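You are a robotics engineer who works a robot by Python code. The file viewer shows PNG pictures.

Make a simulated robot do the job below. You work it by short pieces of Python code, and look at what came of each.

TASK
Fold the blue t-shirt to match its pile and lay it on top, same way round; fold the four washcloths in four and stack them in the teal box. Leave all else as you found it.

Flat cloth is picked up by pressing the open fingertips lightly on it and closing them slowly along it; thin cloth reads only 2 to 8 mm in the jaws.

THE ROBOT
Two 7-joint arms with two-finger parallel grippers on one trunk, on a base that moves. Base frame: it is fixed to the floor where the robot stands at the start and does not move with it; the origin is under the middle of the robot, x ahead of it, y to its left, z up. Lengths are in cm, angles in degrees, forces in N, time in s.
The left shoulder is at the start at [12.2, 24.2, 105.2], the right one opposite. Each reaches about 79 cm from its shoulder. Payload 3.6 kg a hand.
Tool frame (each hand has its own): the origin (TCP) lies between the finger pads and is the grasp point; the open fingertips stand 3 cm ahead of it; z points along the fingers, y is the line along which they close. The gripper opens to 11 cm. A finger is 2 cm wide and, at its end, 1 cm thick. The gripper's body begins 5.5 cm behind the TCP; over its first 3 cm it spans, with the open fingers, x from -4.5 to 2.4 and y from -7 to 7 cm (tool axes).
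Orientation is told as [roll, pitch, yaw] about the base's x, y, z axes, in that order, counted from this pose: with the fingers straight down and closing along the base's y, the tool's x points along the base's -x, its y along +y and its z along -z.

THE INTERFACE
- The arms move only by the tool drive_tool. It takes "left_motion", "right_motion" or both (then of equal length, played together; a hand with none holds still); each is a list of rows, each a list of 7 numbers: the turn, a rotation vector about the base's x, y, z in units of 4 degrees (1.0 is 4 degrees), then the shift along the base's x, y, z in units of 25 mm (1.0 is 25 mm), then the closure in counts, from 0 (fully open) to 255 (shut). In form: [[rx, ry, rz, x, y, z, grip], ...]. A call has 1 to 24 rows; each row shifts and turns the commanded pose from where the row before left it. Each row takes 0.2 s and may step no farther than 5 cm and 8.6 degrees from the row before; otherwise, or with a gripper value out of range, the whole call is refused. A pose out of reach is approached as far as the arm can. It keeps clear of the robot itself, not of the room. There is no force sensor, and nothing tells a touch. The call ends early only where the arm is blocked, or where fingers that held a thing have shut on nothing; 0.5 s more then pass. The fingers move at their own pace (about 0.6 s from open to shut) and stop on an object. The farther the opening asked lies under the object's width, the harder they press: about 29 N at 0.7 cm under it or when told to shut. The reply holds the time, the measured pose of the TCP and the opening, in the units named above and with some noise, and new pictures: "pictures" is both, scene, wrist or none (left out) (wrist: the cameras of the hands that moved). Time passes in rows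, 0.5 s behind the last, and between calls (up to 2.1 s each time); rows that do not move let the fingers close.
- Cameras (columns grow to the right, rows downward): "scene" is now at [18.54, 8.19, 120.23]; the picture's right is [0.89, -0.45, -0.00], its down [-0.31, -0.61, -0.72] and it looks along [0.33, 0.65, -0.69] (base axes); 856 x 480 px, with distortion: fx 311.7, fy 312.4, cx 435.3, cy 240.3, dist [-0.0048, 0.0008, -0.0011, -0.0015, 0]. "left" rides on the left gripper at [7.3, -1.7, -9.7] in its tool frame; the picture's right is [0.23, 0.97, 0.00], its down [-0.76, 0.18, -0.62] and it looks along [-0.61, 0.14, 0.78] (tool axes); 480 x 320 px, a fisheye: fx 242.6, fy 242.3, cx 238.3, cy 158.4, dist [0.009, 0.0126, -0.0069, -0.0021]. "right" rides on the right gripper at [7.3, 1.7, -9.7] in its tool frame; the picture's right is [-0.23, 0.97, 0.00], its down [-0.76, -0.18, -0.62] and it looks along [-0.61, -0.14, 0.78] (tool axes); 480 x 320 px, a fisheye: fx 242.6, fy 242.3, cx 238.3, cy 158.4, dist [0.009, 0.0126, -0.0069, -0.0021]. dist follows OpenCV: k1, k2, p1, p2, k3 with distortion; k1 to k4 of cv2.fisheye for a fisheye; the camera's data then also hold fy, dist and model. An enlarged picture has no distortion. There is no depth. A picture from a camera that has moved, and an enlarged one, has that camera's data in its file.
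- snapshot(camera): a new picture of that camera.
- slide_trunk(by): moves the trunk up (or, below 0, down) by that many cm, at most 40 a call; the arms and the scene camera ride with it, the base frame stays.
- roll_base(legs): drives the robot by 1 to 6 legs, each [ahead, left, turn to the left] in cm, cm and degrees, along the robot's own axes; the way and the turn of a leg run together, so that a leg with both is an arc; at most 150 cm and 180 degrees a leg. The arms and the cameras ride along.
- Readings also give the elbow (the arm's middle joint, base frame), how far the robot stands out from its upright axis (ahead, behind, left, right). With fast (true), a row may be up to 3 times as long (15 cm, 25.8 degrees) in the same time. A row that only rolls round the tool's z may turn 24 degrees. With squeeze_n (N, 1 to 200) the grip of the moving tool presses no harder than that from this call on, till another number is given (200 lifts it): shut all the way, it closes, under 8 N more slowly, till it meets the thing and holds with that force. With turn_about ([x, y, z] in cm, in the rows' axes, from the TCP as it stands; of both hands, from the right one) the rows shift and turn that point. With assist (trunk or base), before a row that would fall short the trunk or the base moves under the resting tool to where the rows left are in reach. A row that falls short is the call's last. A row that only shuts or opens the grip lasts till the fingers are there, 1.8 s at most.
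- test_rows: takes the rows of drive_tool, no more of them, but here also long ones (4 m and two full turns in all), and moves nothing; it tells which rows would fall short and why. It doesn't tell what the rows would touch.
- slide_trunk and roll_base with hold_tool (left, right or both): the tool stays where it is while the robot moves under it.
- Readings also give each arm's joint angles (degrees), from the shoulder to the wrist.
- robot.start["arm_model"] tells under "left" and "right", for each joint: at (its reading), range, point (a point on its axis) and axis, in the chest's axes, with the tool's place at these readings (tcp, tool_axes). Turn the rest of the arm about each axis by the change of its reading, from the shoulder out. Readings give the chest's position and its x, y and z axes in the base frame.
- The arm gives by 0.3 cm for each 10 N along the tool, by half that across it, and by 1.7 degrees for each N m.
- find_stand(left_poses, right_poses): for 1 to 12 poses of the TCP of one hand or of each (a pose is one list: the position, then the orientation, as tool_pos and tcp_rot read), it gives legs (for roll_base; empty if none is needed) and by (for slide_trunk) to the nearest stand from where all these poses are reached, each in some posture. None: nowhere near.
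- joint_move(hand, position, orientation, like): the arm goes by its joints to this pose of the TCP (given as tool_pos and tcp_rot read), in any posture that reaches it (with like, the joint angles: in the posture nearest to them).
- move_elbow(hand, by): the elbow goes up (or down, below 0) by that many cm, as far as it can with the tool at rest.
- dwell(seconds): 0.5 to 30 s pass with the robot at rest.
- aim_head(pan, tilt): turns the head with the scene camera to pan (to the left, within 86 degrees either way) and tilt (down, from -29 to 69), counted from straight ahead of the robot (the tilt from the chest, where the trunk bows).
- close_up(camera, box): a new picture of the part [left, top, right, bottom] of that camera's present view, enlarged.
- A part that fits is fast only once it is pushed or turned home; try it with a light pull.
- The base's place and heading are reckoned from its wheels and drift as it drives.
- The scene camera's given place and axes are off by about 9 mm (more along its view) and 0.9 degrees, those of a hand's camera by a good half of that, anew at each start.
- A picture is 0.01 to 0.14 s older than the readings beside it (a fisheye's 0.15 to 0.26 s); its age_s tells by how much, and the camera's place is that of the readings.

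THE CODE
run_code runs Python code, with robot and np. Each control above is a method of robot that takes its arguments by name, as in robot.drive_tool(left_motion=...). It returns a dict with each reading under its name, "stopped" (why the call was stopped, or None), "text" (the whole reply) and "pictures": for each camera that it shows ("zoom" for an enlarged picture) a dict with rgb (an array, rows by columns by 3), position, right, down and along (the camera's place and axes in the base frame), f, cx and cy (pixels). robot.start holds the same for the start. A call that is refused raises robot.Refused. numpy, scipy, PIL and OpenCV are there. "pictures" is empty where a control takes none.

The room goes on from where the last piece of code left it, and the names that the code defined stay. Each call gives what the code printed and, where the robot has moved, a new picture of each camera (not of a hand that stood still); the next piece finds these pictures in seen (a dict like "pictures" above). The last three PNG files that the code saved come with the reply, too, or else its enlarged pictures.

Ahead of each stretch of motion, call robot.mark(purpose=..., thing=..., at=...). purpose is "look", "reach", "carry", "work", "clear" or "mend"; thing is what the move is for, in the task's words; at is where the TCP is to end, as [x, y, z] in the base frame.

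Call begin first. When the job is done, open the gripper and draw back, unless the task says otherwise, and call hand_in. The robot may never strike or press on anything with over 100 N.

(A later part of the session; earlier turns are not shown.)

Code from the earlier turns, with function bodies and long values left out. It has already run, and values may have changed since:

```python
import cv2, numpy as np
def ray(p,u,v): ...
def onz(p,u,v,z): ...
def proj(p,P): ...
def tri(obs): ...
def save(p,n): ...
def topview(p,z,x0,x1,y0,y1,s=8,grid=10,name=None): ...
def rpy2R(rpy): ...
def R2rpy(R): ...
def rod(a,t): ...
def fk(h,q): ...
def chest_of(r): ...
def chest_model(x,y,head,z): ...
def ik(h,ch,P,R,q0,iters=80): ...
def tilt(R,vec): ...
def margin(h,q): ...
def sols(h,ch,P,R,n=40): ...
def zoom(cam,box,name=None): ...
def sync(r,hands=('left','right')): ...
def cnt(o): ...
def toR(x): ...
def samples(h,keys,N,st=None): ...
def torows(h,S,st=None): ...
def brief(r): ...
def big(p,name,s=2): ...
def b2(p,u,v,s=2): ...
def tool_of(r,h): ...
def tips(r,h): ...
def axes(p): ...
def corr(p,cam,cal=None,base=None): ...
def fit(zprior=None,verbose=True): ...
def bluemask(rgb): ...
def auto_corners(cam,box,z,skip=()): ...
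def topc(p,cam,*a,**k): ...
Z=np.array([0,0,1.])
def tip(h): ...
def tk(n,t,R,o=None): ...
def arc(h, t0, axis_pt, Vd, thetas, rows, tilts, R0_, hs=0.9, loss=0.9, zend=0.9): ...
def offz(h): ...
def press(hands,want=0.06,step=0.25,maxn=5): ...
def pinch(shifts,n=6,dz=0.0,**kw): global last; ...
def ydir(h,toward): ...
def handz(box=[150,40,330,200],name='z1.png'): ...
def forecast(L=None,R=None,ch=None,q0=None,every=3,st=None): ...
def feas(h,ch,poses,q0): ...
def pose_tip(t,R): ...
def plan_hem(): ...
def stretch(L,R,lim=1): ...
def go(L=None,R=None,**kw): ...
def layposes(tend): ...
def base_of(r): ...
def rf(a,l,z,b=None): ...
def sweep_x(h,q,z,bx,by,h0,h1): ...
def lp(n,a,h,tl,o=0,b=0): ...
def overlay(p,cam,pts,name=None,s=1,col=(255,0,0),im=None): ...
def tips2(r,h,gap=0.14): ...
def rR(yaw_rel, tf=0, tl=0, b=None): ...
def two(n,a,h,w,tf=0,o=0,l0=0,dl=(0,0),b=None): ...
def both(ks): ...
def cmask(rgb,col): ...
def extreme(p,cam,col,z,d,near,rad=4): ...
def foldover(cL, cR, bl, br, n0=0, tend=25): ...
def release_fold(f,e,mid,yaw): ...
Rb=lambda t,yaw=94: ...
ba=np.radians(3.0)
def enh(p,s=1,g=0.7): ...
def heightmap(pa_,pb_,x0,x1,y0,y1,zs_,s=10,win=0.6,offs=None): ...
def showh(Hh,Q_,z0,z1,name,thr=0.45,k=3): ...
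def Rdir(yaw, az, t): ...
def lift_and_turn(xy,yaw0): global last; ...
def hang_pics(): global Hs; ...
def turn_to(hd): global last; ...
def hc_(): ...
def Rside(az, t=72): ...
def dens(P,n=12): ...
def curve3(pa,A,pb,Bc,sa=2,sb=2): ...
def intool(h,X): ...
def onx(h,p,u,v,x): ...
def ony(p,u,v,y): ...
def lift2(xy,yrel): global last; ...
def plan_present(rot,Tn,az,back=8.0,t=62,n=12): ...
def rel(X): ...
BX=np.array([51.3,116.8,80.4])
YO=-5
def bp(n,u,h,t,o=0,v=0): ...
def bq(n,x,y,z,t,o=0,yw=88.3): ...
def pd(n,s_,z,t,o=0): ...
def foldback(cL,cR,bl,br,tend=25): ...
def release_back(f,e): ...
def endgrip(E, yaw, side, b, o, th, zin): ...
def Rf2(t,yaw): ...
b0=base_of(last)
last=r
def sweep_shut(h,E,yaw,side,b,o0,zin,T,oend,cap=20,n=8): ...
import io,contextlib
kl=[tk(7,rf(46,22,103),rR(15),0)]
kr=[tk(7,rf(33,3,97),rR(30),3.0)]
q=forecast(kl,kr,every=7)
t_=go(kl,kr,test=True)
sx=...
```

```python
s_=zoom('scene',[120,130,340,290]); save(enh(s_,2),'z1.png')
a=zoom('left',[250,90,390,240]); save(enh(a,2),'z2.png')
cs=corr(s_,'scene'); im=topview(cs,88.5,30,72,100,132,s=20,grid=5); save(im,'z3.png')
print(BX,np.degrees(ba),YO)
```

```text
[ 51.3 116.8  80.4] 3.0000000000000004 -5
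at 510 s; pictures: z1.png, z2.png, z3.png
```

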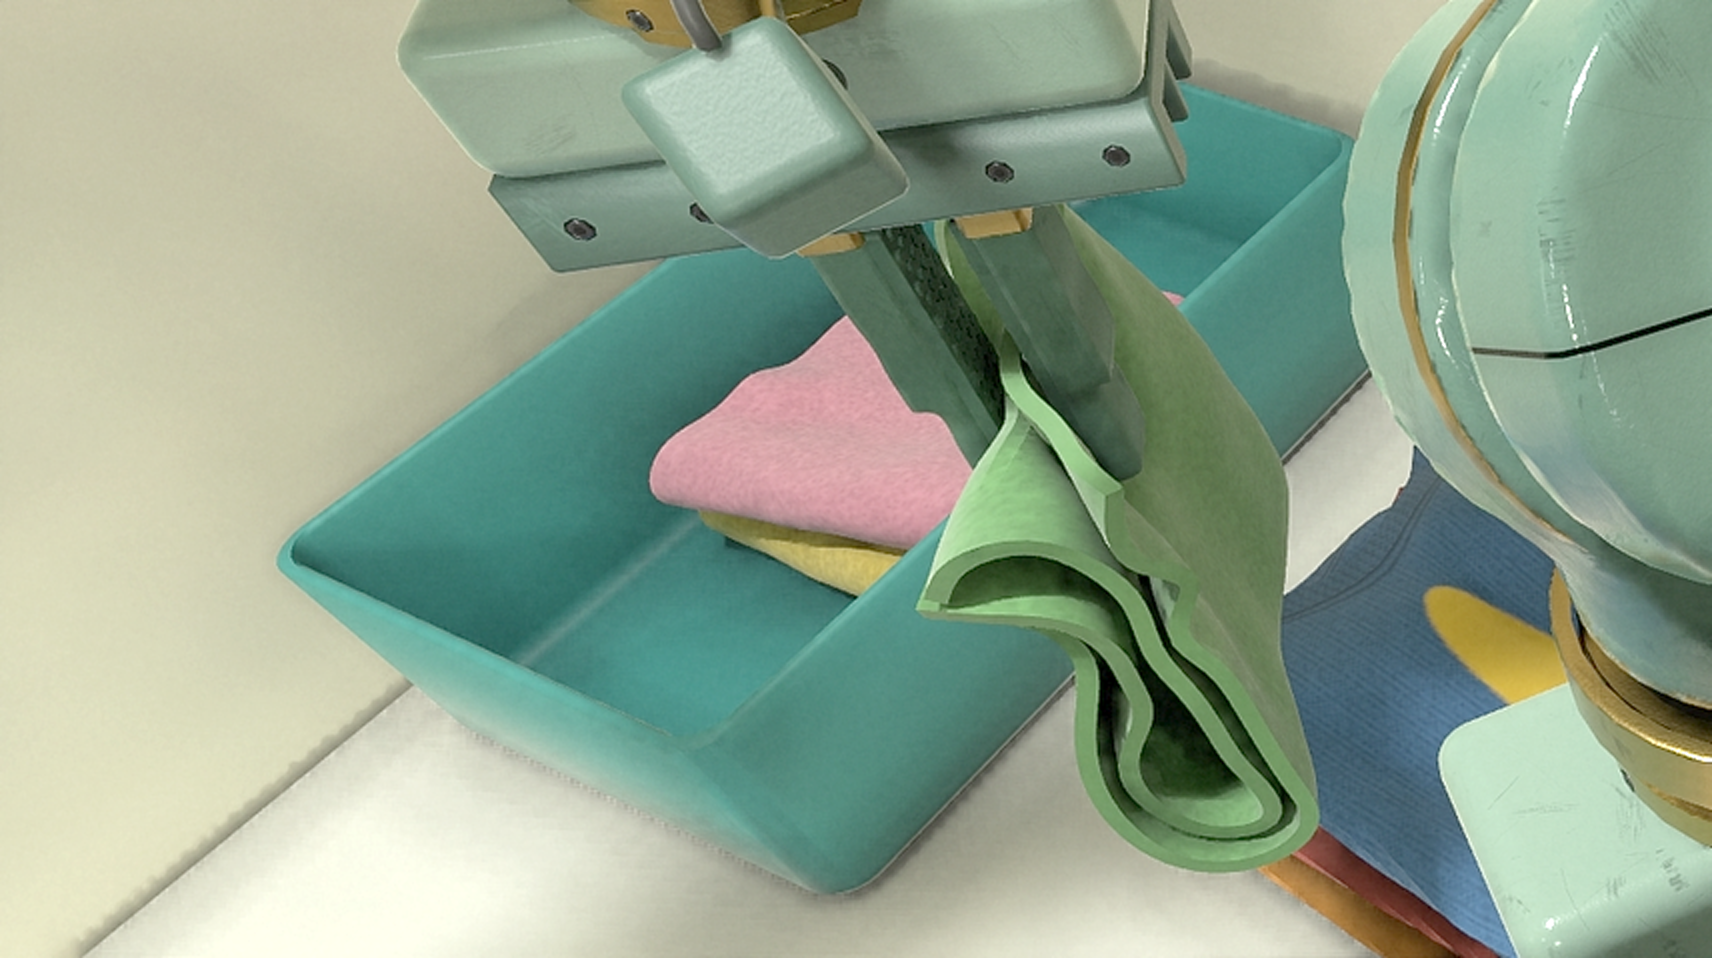

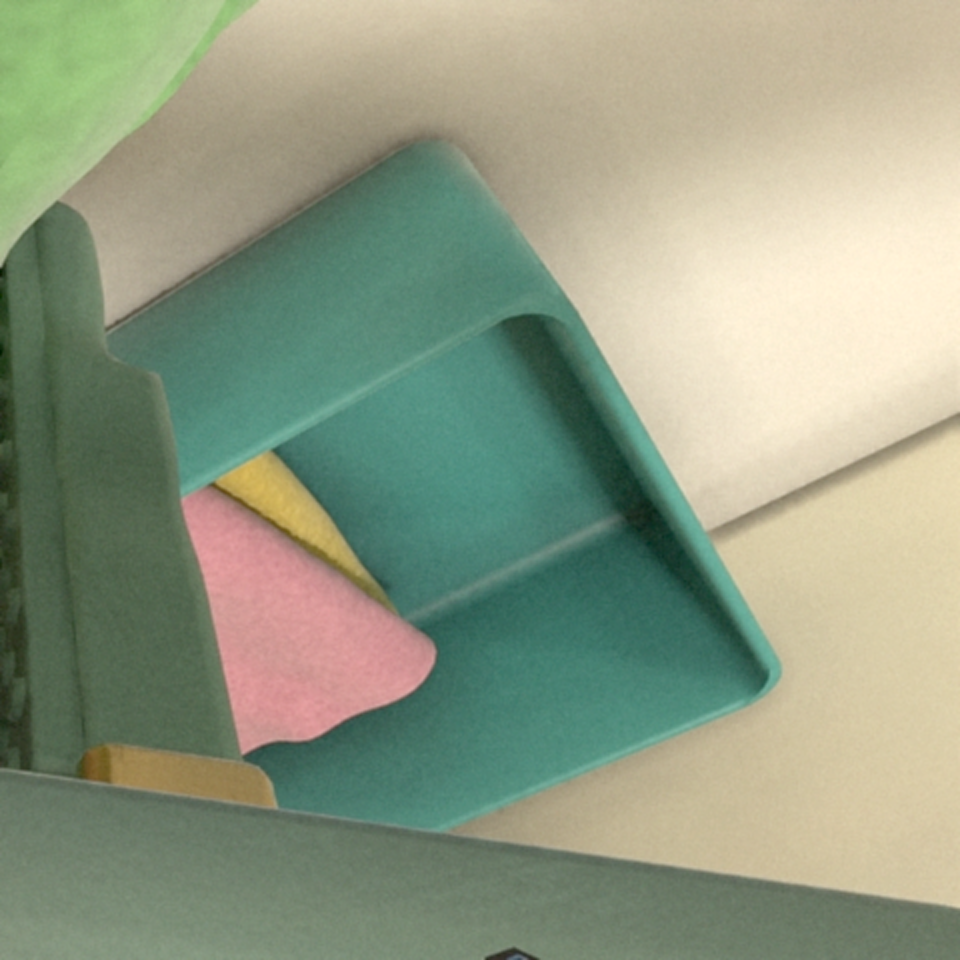

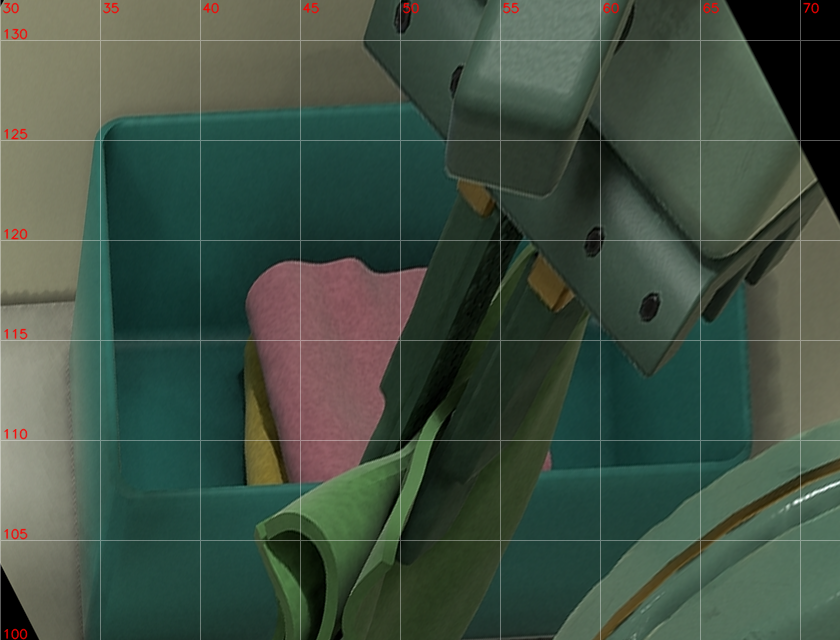

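```python
Uu=np.array([np.cos(np.radians(6)),np.sin(np.radians(6)),0]); Vv=np.cross(Z,Uu); TF=np.array([49.2,116.1,0])
def gq(n,u,z,t,o=0,v=0,yw=96): return tk(n,TF+u*Uu+v*Vv+z*Z,Rb(t,yw),o)
kl=[tk(6,[48,105,103],Rb(12,70),0),gq(13,5.3,96.5,30)]
rest=[gq(16,5.3,92.8,30),gq(19,2.8,91.2,27),gq(22,1.0,89,22),gq(24,0,86.8,18)]
q=forecast(kl+rest,None,every=3); t_=go(kl+rest,None,test=True); print(t_['text'][:300])
robot.mark(purpose='carry',thing='green washcloth',at=[48.3,116,89.7])
if 'short' not in t_['text']:
    r=go(kl,None)
    a=zoom('left',[90,10,370,230]); save(enh(a,2),'z2.png')
    s_=zoom('scene',[150,110,340,260]); save(enh(s_,2),'z1.png')
```

```text
left 3 [  97   52  -81  100  129 -114  113] err 0.0 elbow [ 15. 105. 121.]
left 6 [  94   52  -77   82  125 -108  106] err 0.0 elbow [ 15. 105. 120.]
left 9 [ 89  51 -73  69 115 -94 100] err 0.0 elbow [ 16. 104. 118.]
left 12 [ 84  47 -70  58 107 -78  96] err 0.0 elbow [ 17. 104. 116.]
left 15 [ 80  47 -70  57 103 -70  94] err 0.0 elbow [ 17. 103. 114.]
left 18 [ 78  48 -71  59 103 -70  94] err 0.0 elbow [ 16. 103. 113.]
left 21 [ 77  50 -72  60 103 -73  96] err 0.0 elbow [ 16. 104. 113.]
left 24 [ 76  47 -74  56 104 -76  96] err 0.0 elbow [ 17. 103. 112.]
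left elbow max x 17.4 min z 112.5
left max step 3.37 max turn 5.8
every row is in reach
every row is in reach
t 513.0 stopped None
  left [52.84, 116.54, 98.99] [-29.9, 0.0, 95.9] open 1.05 off [-0.14  0.04 -0.11] 0.1 q [82, 48, -70, 59, 105, -74, 96] elb [17, 104, 115]
  right [39.98, 67.95, 99.93] [-0.2, 0.3, 57.1] open 3.04 off [-0.05  0.05  0.  ] 0.0 q [99, 7, -93, 113, 123, -105, 109] elb [57, 45, 121]
at 513 s; pictures: scene, left, z2.png, z1.png
```

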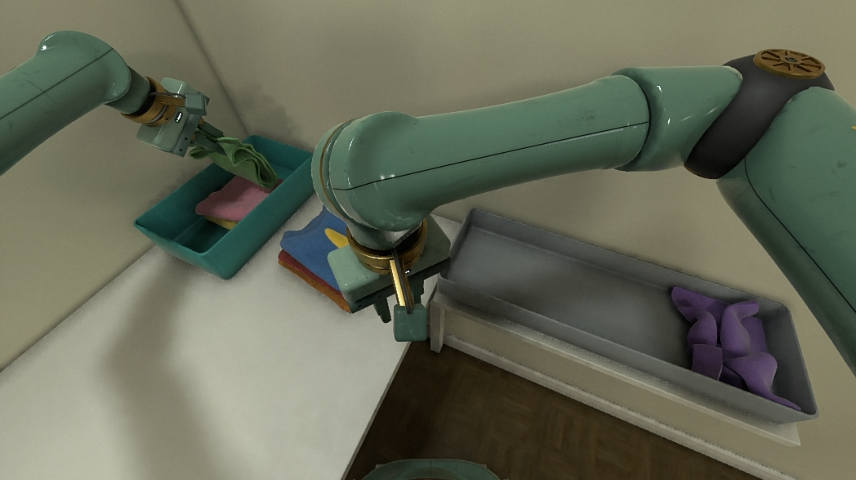

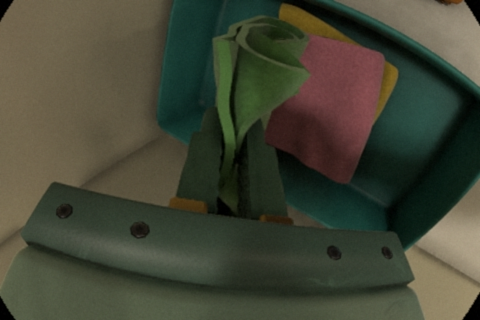

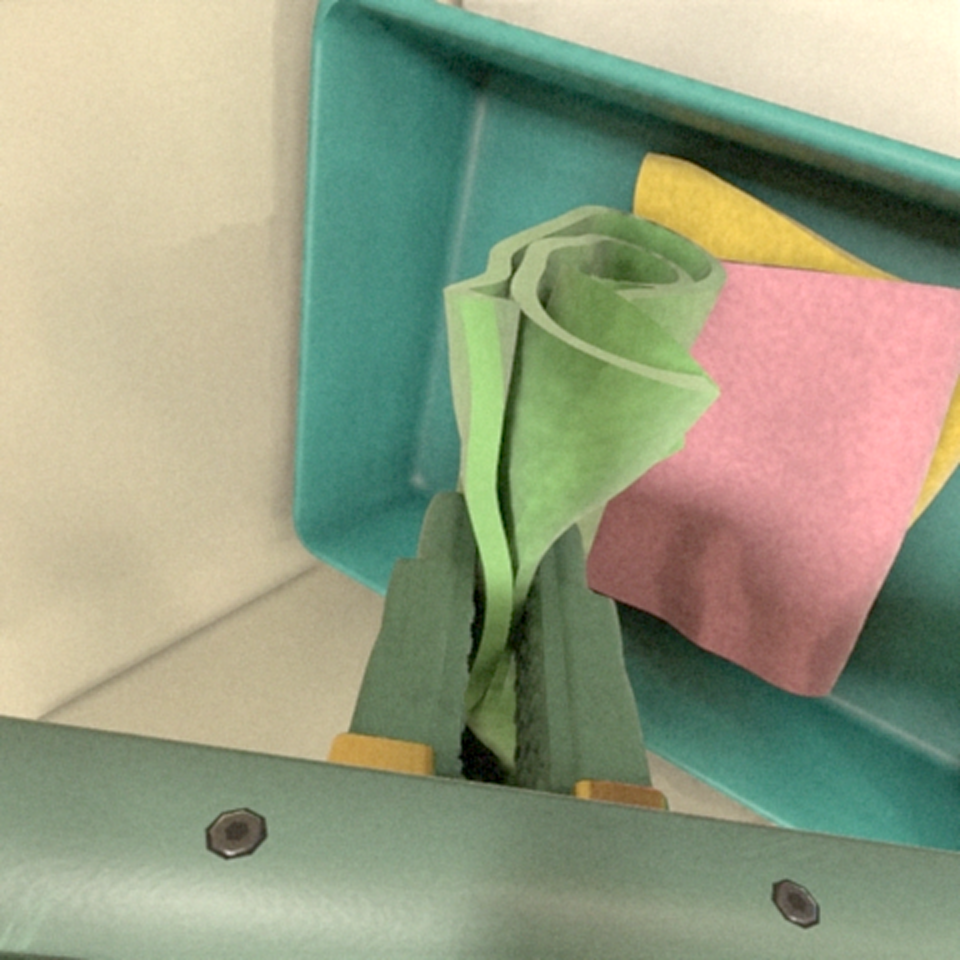

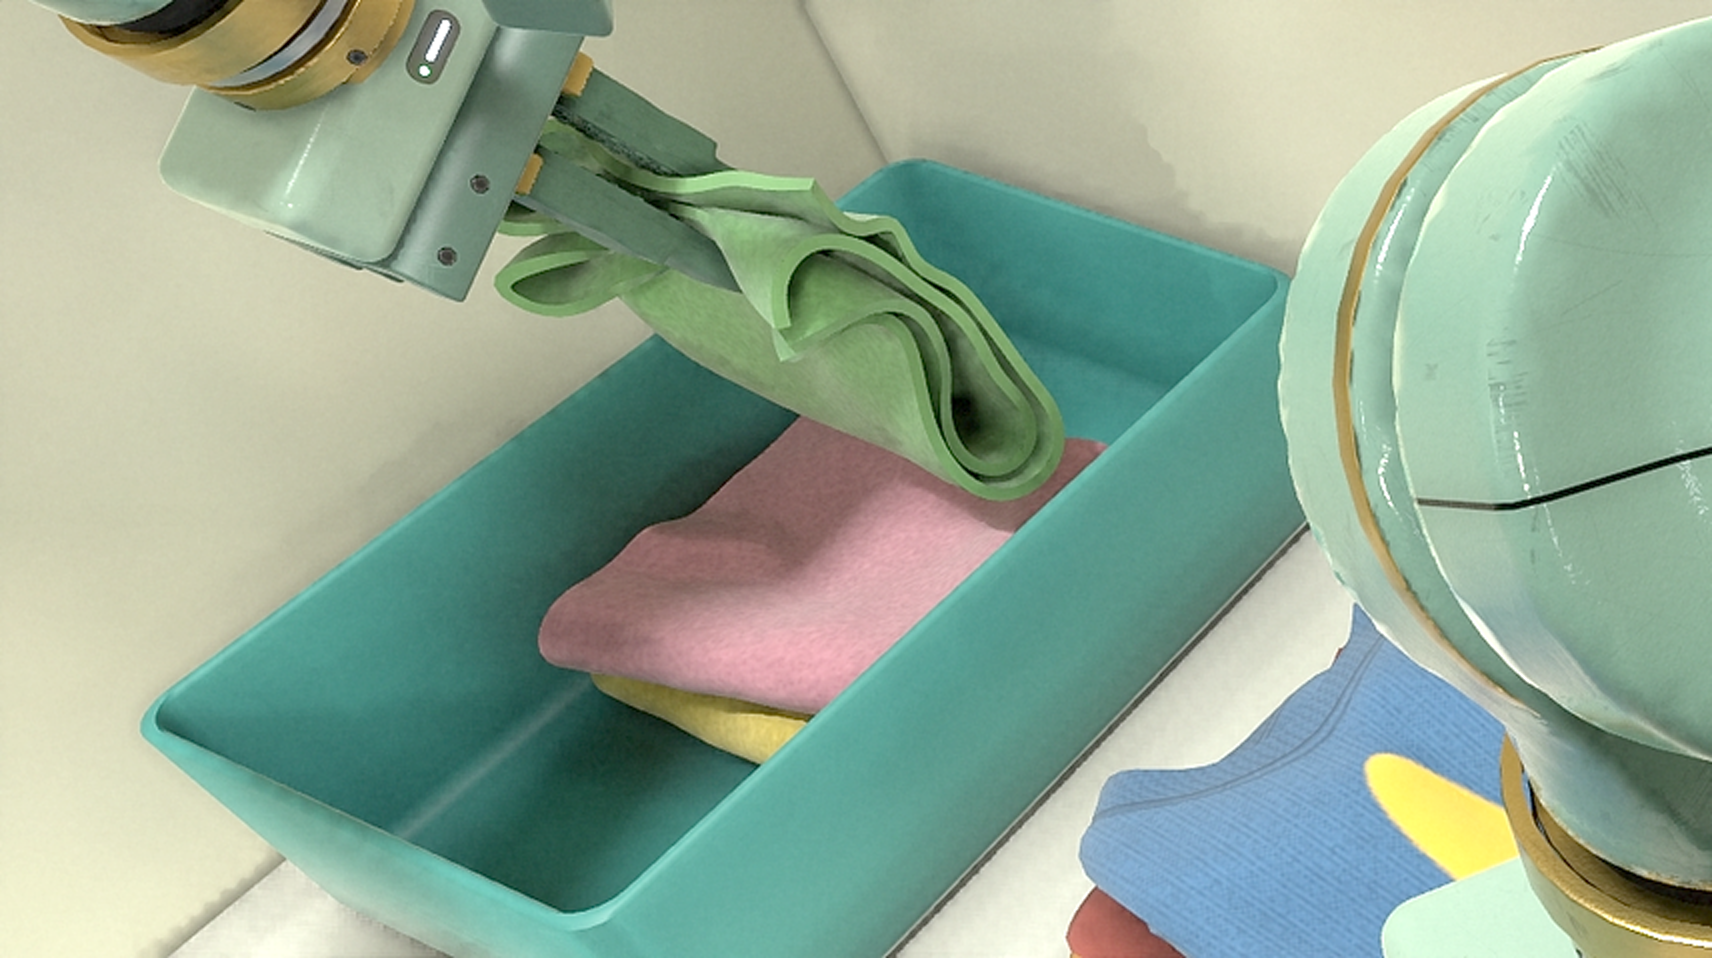

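```python
ca,cs=corr(a,'left'),corr(s_,'scene')
for nm,ua,us in (('flap',(716,385),(782,327)),('top corner',(455,293),(812,185)),('loop centre',(630,265),(985,425)),('pink far-left',(825,690),(542,640))):
    X,e=tri([b2(ca,*ua),b2(cs,*us)]); print(nm,np.round(X,1),e)
Lp=curve3(ca,[(520,237),(560,220),(595,208),(650,215),(700,240),(725,272),(700,295)],cs,[(960,290),(1020,350),(1060,420),(1050,475),(1010,498),(965,485),(930,430),(905,340)])
print(np.round(onz(*b2(ca,650,155),82),1),np.round(onz(*b2(ca,725,262),85),1),np.round(onz(*b2(ca,955,290),85),1),np.round(onz(*b2(ca,590,590),84),1))
ls=corr(seen['left'],'left')
for uv,z in (((384,53),84.8),((398,70),82),((280,4),82),((348,183),84.5)): print(uv,np.round(onz(ls,*uv,z),1))
im=topview(ls,84.5,35,68,104,130,s=25,grid=5); save(enh({'rgb':im}),'z3.png')
```

```text
flap [ 51.6 111.7  96.5] [0.04, 0.04]
top corner [ 54.6 111.4  99.7] [0.15, 0.15]
loop centre [ 55.9 111.7  89.6] [0.23, 0.23]
pink far-left [ 44.2 122.5  84.8] [0.21, 0.21]
(520, 237) [ 57.  111.4  94.2] 0.01 0
(560, 220) [ 57.8 111.2  91.1] 0.01 13
(595, 208) [ 57.6 110.9  89.6] 0.01 20
(650, 215) [ 56.7 110.7  87.8] 0.03 32
(700, 240) [ 53.6 110.3  93.4] 0.02 78
(725, 272) [ 53.5 110.9  90.6] 0.0 68
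(700, 295) [ 53.8 111.5  90.7] 0.0 71
[ 59.6 109.5  82. ] [ 54.9 111.2  85. ] [ 48.8 109.6  85. ] [ 54.4 124.6  84. ]
(384, 53) [ 48.2 109.5  84.8]
(398, 70) [ 46.  110.2  82. ]
(280, 4) [ 59.8 109.7  82. ]
(348, 183) [ 44.1 122.9  84.5]
at 513 s; pictures: z3.png
```

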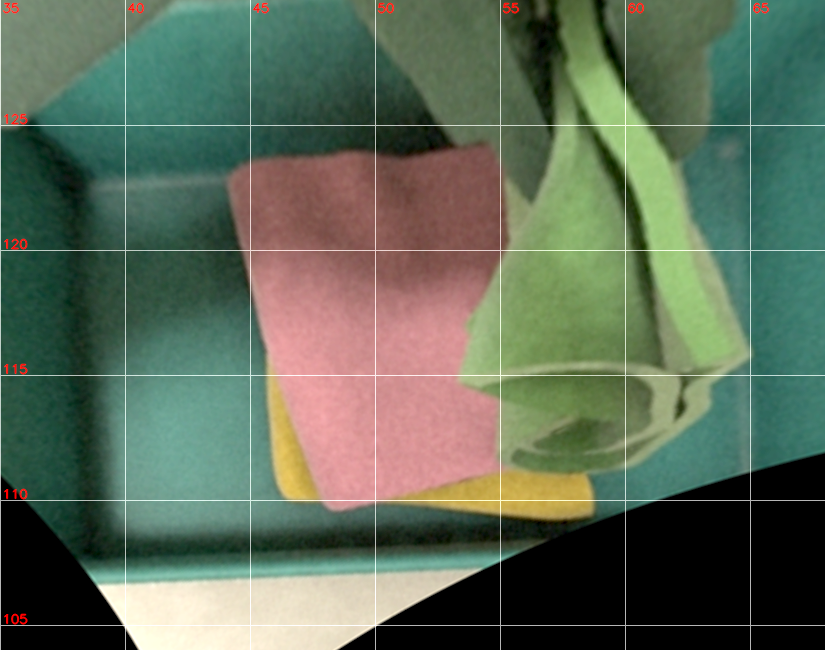

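```python
TF=np.array([49.3,115.9,0])
kl=[gq(4,8.1,94.6,32),gq(6,7.8,93.2,32),gq(9,4.4,91.9,26),gq(12,1.7,89.6,19)]
t_=go(kl,None,test=True); print(t_['text'][:200])
if 'short' not in t_['text']:
    r=go(kl,None)
    a=zoom('left',[90,10,370,230]); save(enh(a,2),'z2.png')
    s_=zoom('scene',[160,130,320,260]); save(enh(s_,2),'z1.png')
```

```text
left max step 1.32 max turn 2.6
every row is in reach
every row is in reach
t 516.9 stopped None
  left [50.02, 115.94, 92.38] [-19.2, 0.0, 96.0] open 1.04 off [ 0.   -0.04 -0.06] 0.2 q [78, 46, -72, 55, 104, -79, 98] elb [18, 103, 113]
  right [39.95, 67.95, 99.91] [-0.2, 0.3, 57.1] open 3.04 off [-0.08  0.05 -0.02] 0.0 q [99, 7, -93, 113, 123, -105, 109] elb [57, 45, 121]
at 517 s; pictures: scene, left, z2.png, z1.png
```

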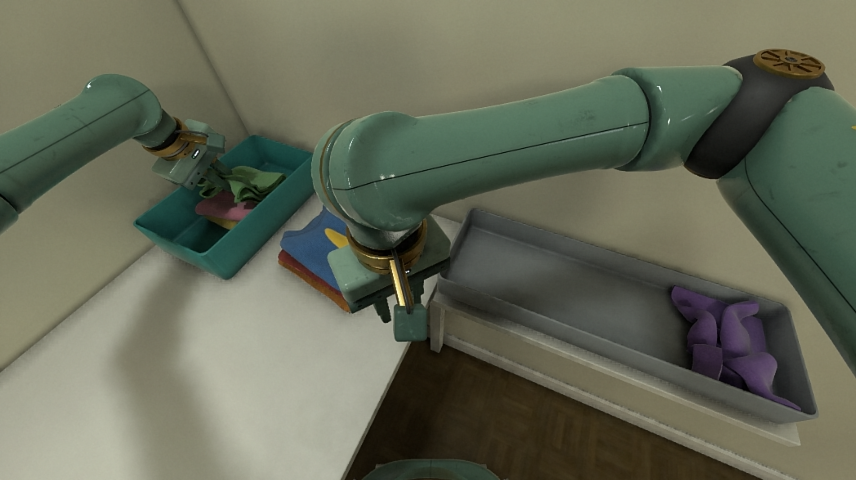

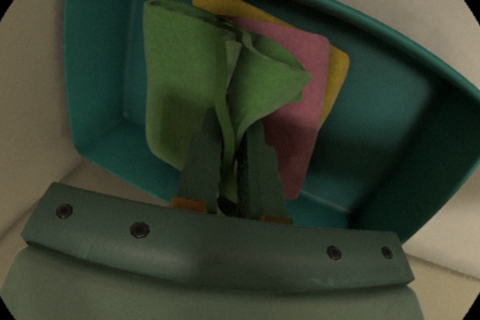

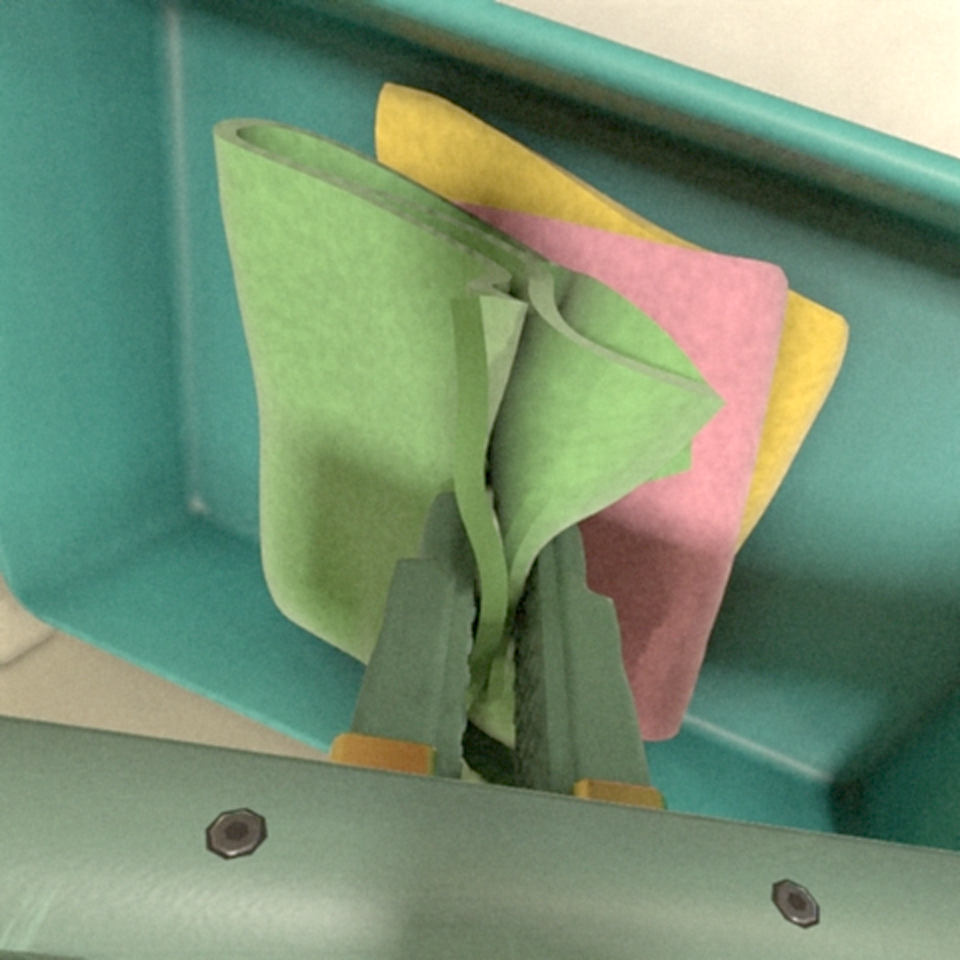

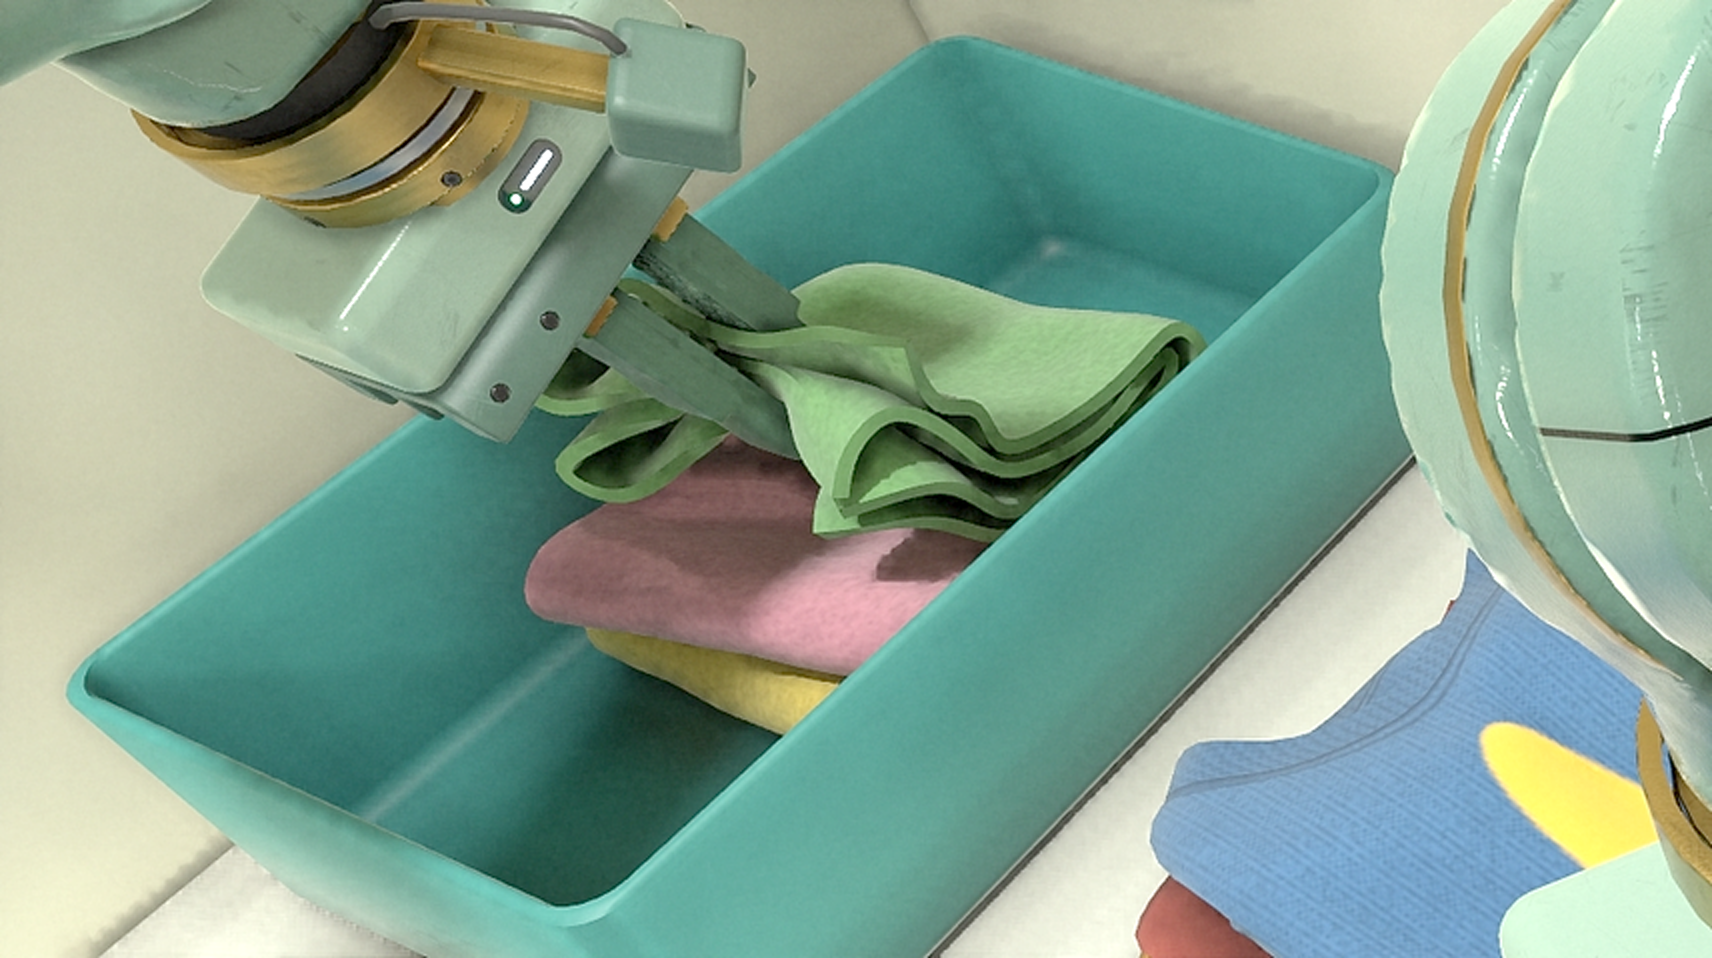

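```python
ca,cs=corr(a,'left'),corr(s_,'scene')
for nm,ua,us in (('nose near',(220,130),(1188,328)),('flap L3',(722,400),(838,497)),('flap L1',(690,468),(815,533)),('top corner',(468,297),(905,350)),('nose far',(272,590),(885,268))):
    X,e=tri([b2(ca,*ua),b2(cs,*us)]); print(nm,np.round(X,1),e)
print(np.round(onz(*b2(ca,785,272),84.8),1),np.round(onz(*b2(ca,385,88),82),1), tip('left'))
```

```text
nose near [ 59.8 111.   87.5] [0.25, 0.25]
flap L3 [ 48.2 111.2  90.2] [0.05, 0.05]
flap L1 [ 47.9 113.2  88.2] [0.01, 0.01]
top corner [ 51.8 110.8  92.8] [0.1, 0.1]
nose far [ 59.5 125.4  84.6] [0.19, 0.19]
[ 48.  109.6  84.8] [ 59.6 109.5  82. ] [ 50.99 116.08  89.6 ]
at 517 s; pictures: none, as the robot has not moved
```

```python
TF=np.array([50.0,116.0,0])
kl=[gq(4,0,87.4,15),gq(5,0,87.35,15),gq(9,-2.6,87.5,3,6.0)]
t_=go(kl,None,test=True); print(t_['text'][:200])
if 'short' not in t_['text']:
    r=go(kl,None)
    a=zoom('left',[70,0,370,230]); save(enh(a,2),'z2.png')
    s_=zoom('scene',[160,130,320,260]); save(enh(s_,2),'z1.png')
```

```text
left max step 0.78 max turn 3.6
every row is in reach
every row is in reach
t 519.2 stopped None
  left [47.22, 115.69, 90.48] [-3.1, 0.1, 96.0] open 6.02 off [-0.04 -0.02 -0.02] 0.1 q [81, 39, -76, 43, 109, -96, 101] elb [21, 101, 114]
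  right [39.95, 67.95, 99.92] [-0.2, 0.3, 57.1] open 3.04 off [-0.08  0.05 -0.01] 0.0 q [99, 7, -93, 113, 123, -105, 109] elb [57, 45, 121]
at 519 s; pictures: scene, left, z2.png, z1.png
```

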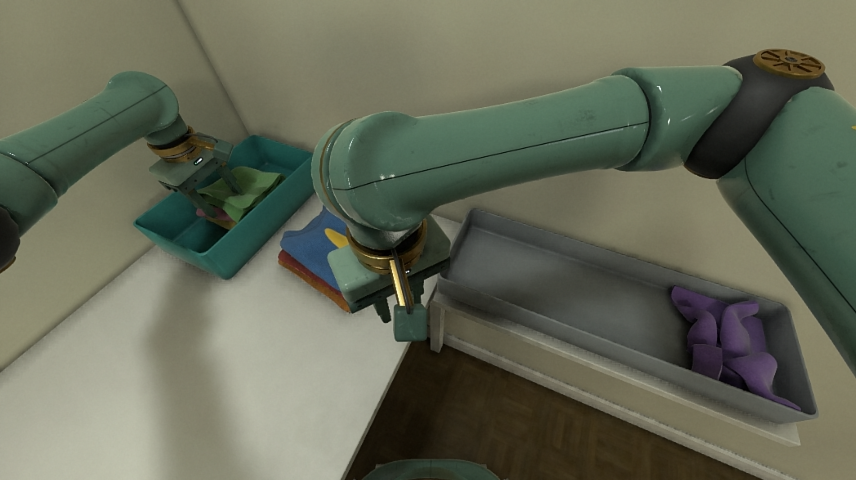

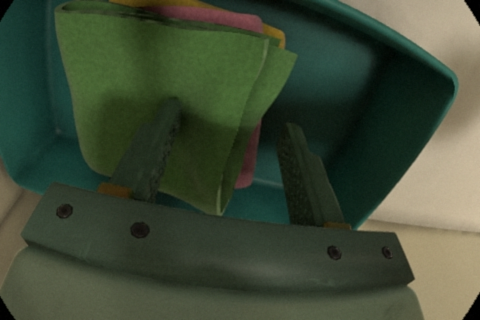

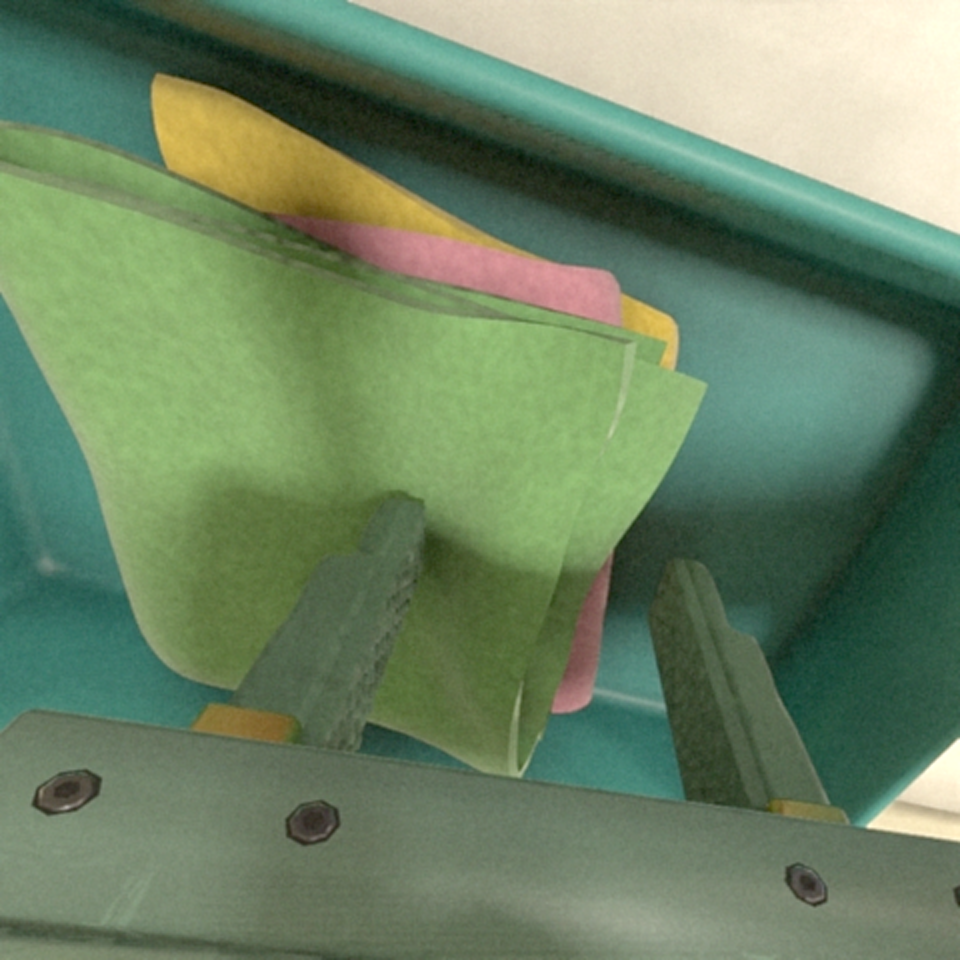

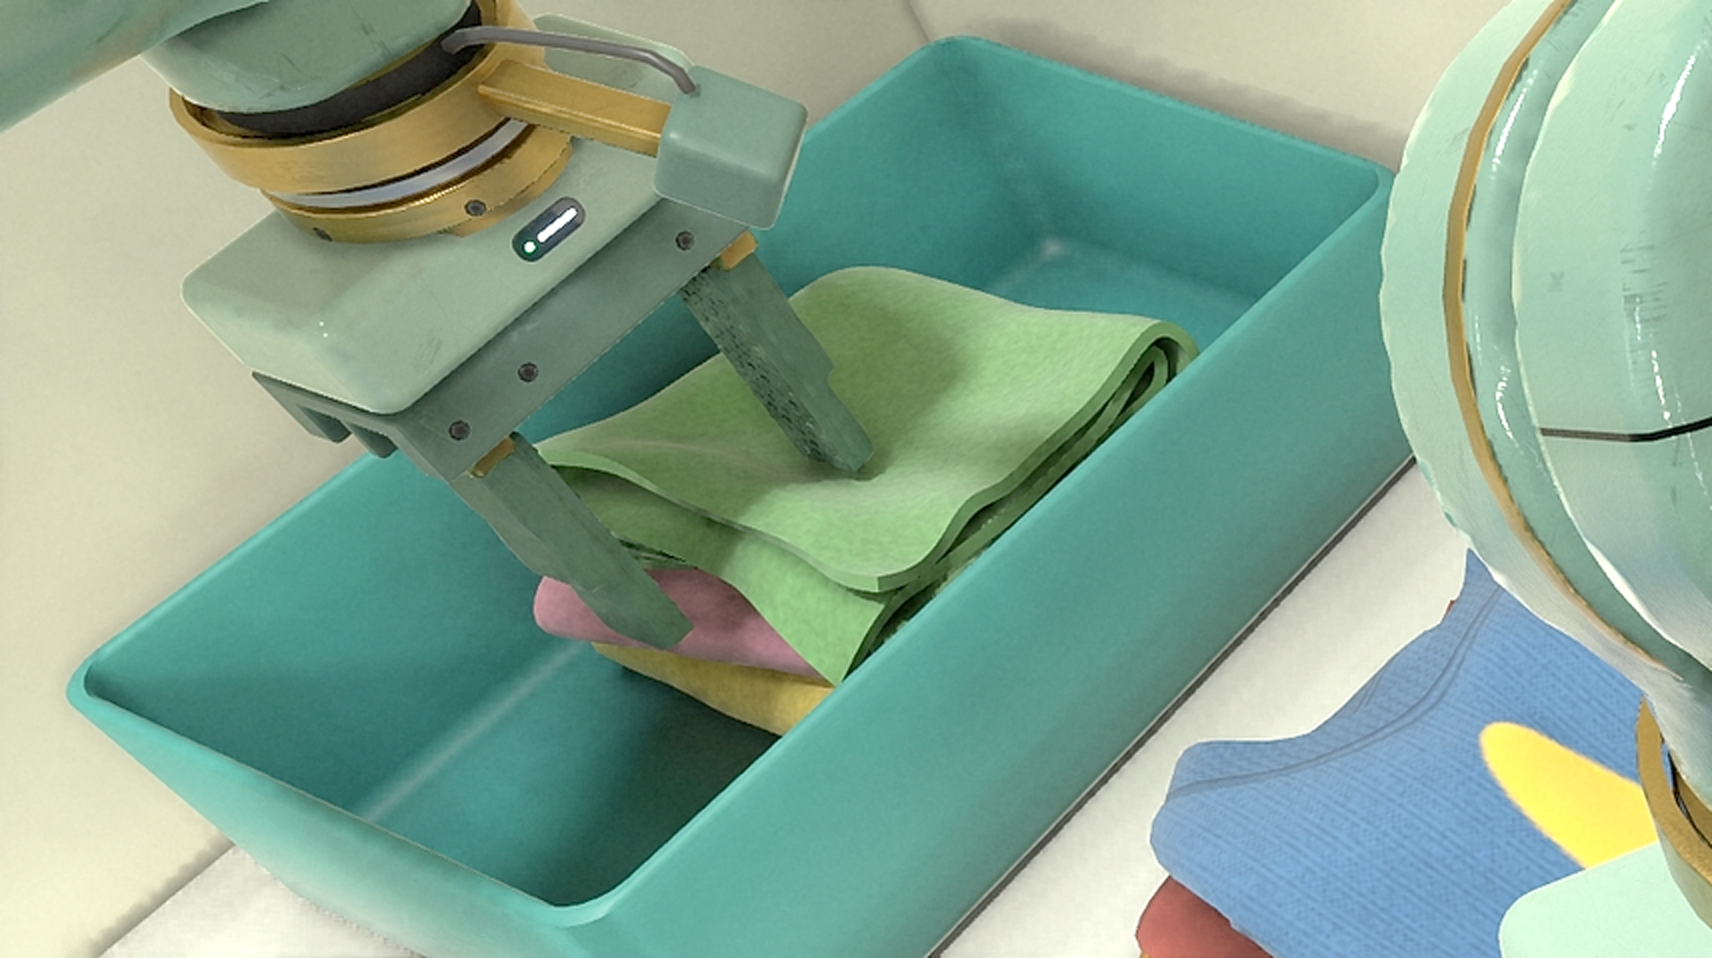

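```python
Pp=zoom('scene',[650,270,830,430]); save(enh(Pp,2,0.6),'z1.png')
cp=corr(Pp,'scene'); im=topview(cp,83,50,80,5,38,s=28,grid=5); save(enh({'rgb':im},1,0.6),'z2.png')
```

```text
at 519 s; pictures: z1.png, z2.png
```

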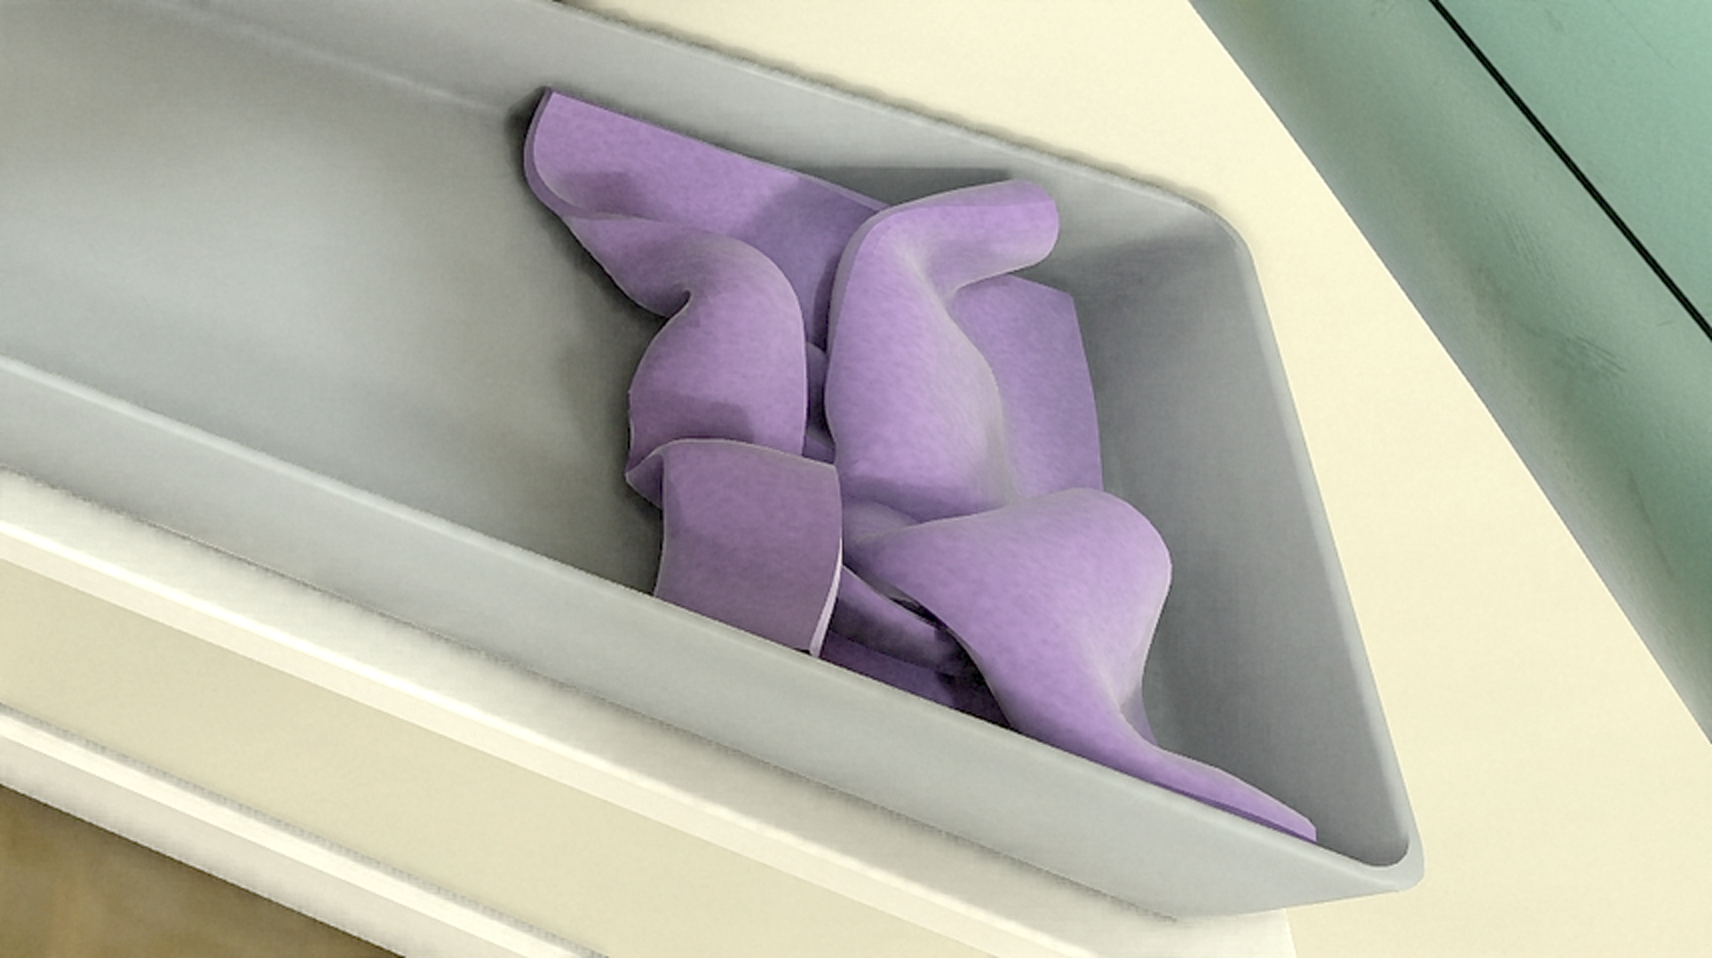

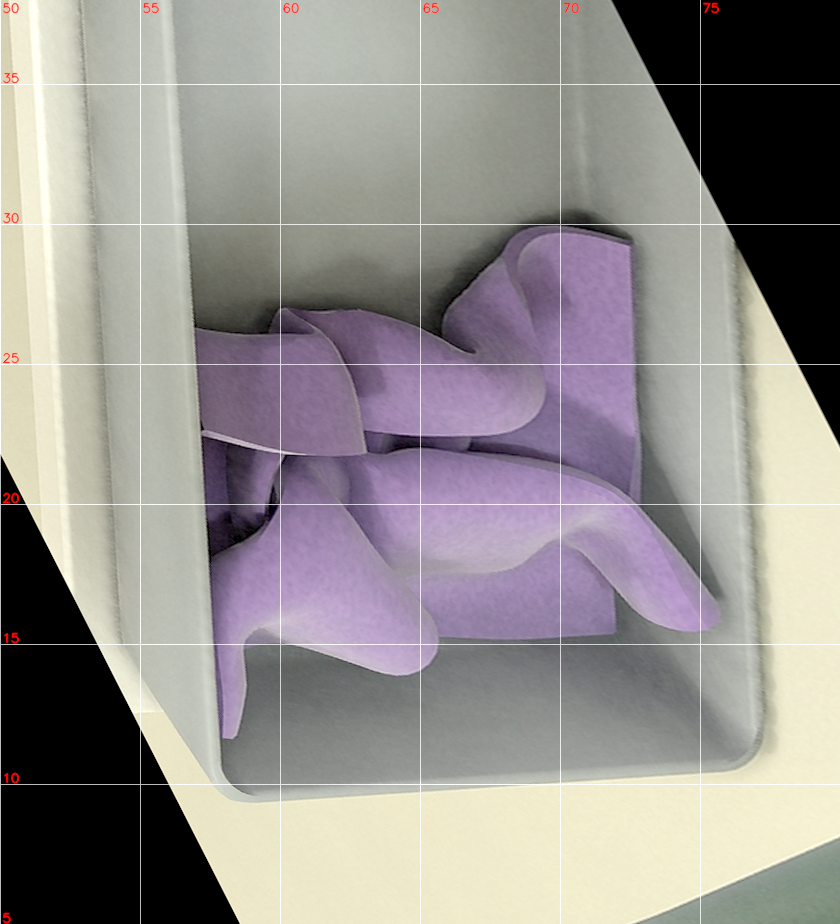

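```python
kl=[tk(4,tip('left')+np.array([-0.2,0,7]),Rb(3,96),6.0),tk(12,[50,114,101],Rb(10,88),4.0)]
kr=[tk(8,[53,47,98],rpy2R([0,0,75]),3.0),tk(16,[61.5,24,93.5],rpy2R([0,0,90]),3.5)]
q=forecast(kl,kr,every=4); t_=go(kl,kr,test=True); print(t_['text'][:300])
if 'short' not in t_['text']:
    robot.mark(purpose='reach',thing='purple washcloth',at=[61.5,24,96.5])
    r=go(kl,kr)
    a=zoom('left',[120,0,380,220]); save(enh(a,2),'z2.png')
    s_=zoom('scene',[160,130,320,260]); save(enh(s_,2),'z1.png')
    b=zoom('right',[90,0,390,230]); save(enh(b,2,0.6),'z3.png')
```

```text
left 4 [  88   42  -76   49  114 -106  108] err 0.0 elbow [ 20. 102. 117.]
left 8 [  91   43  -74   53  117 -109  108] err 0.0 elbow [ 20. 103. 118.]
left 12 [  92   43  -73   55  117 -108  106] err 0.0 elbow [ 20. 103. 119.]
left 16 [  92   43  -73   55  117 -108  106] err 0.0 elbow [ 20. 103. 119.]
left elbow max x 21.2 min z 113.9
right 4 [  97   25  -91  125  124 -108   97] err 0.0 elbow [ 60.  36. 120.]
right 8 [  93   57  -85  135  126 -113   67] err 0.0 elbow [ 58.  18. 119.]
right 12 [  83   87  -80  133  119 -105   23] err 0.0 elbow [ 48.   6. 120.]
right 16 [ 80  98 -84 124 114 -95  -8] err 0.0 elbow [ 42.   3. 121.]
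right elbow max x 60.6 min z 118.7
left max step 2.34 max turn 1.6
right max step 4.13 max turn 2.6
every row is in reach
every row is in reach
t 523.0 stopped None
  left [49.49, 113.99, 103.99] [-9.8, -0.1, 88.3] open 3.93 off [ 0.01 -0.03  0.04] 0.4 q [93, 44, -74, 55, 118, -108, 106] elb [20, 103, 119]
  right [61.48, 24.0, 96.49] [0.2, -0.2, 90.1] open 3.35 off [-0.02  0.   -0.01] 0.3 q [79, 99, -83, 124, 114, -94, -8] elb [42, 3, 121]
at 523 s; pictures: scene, right, left, z2.png, z1.png, z3.png
```

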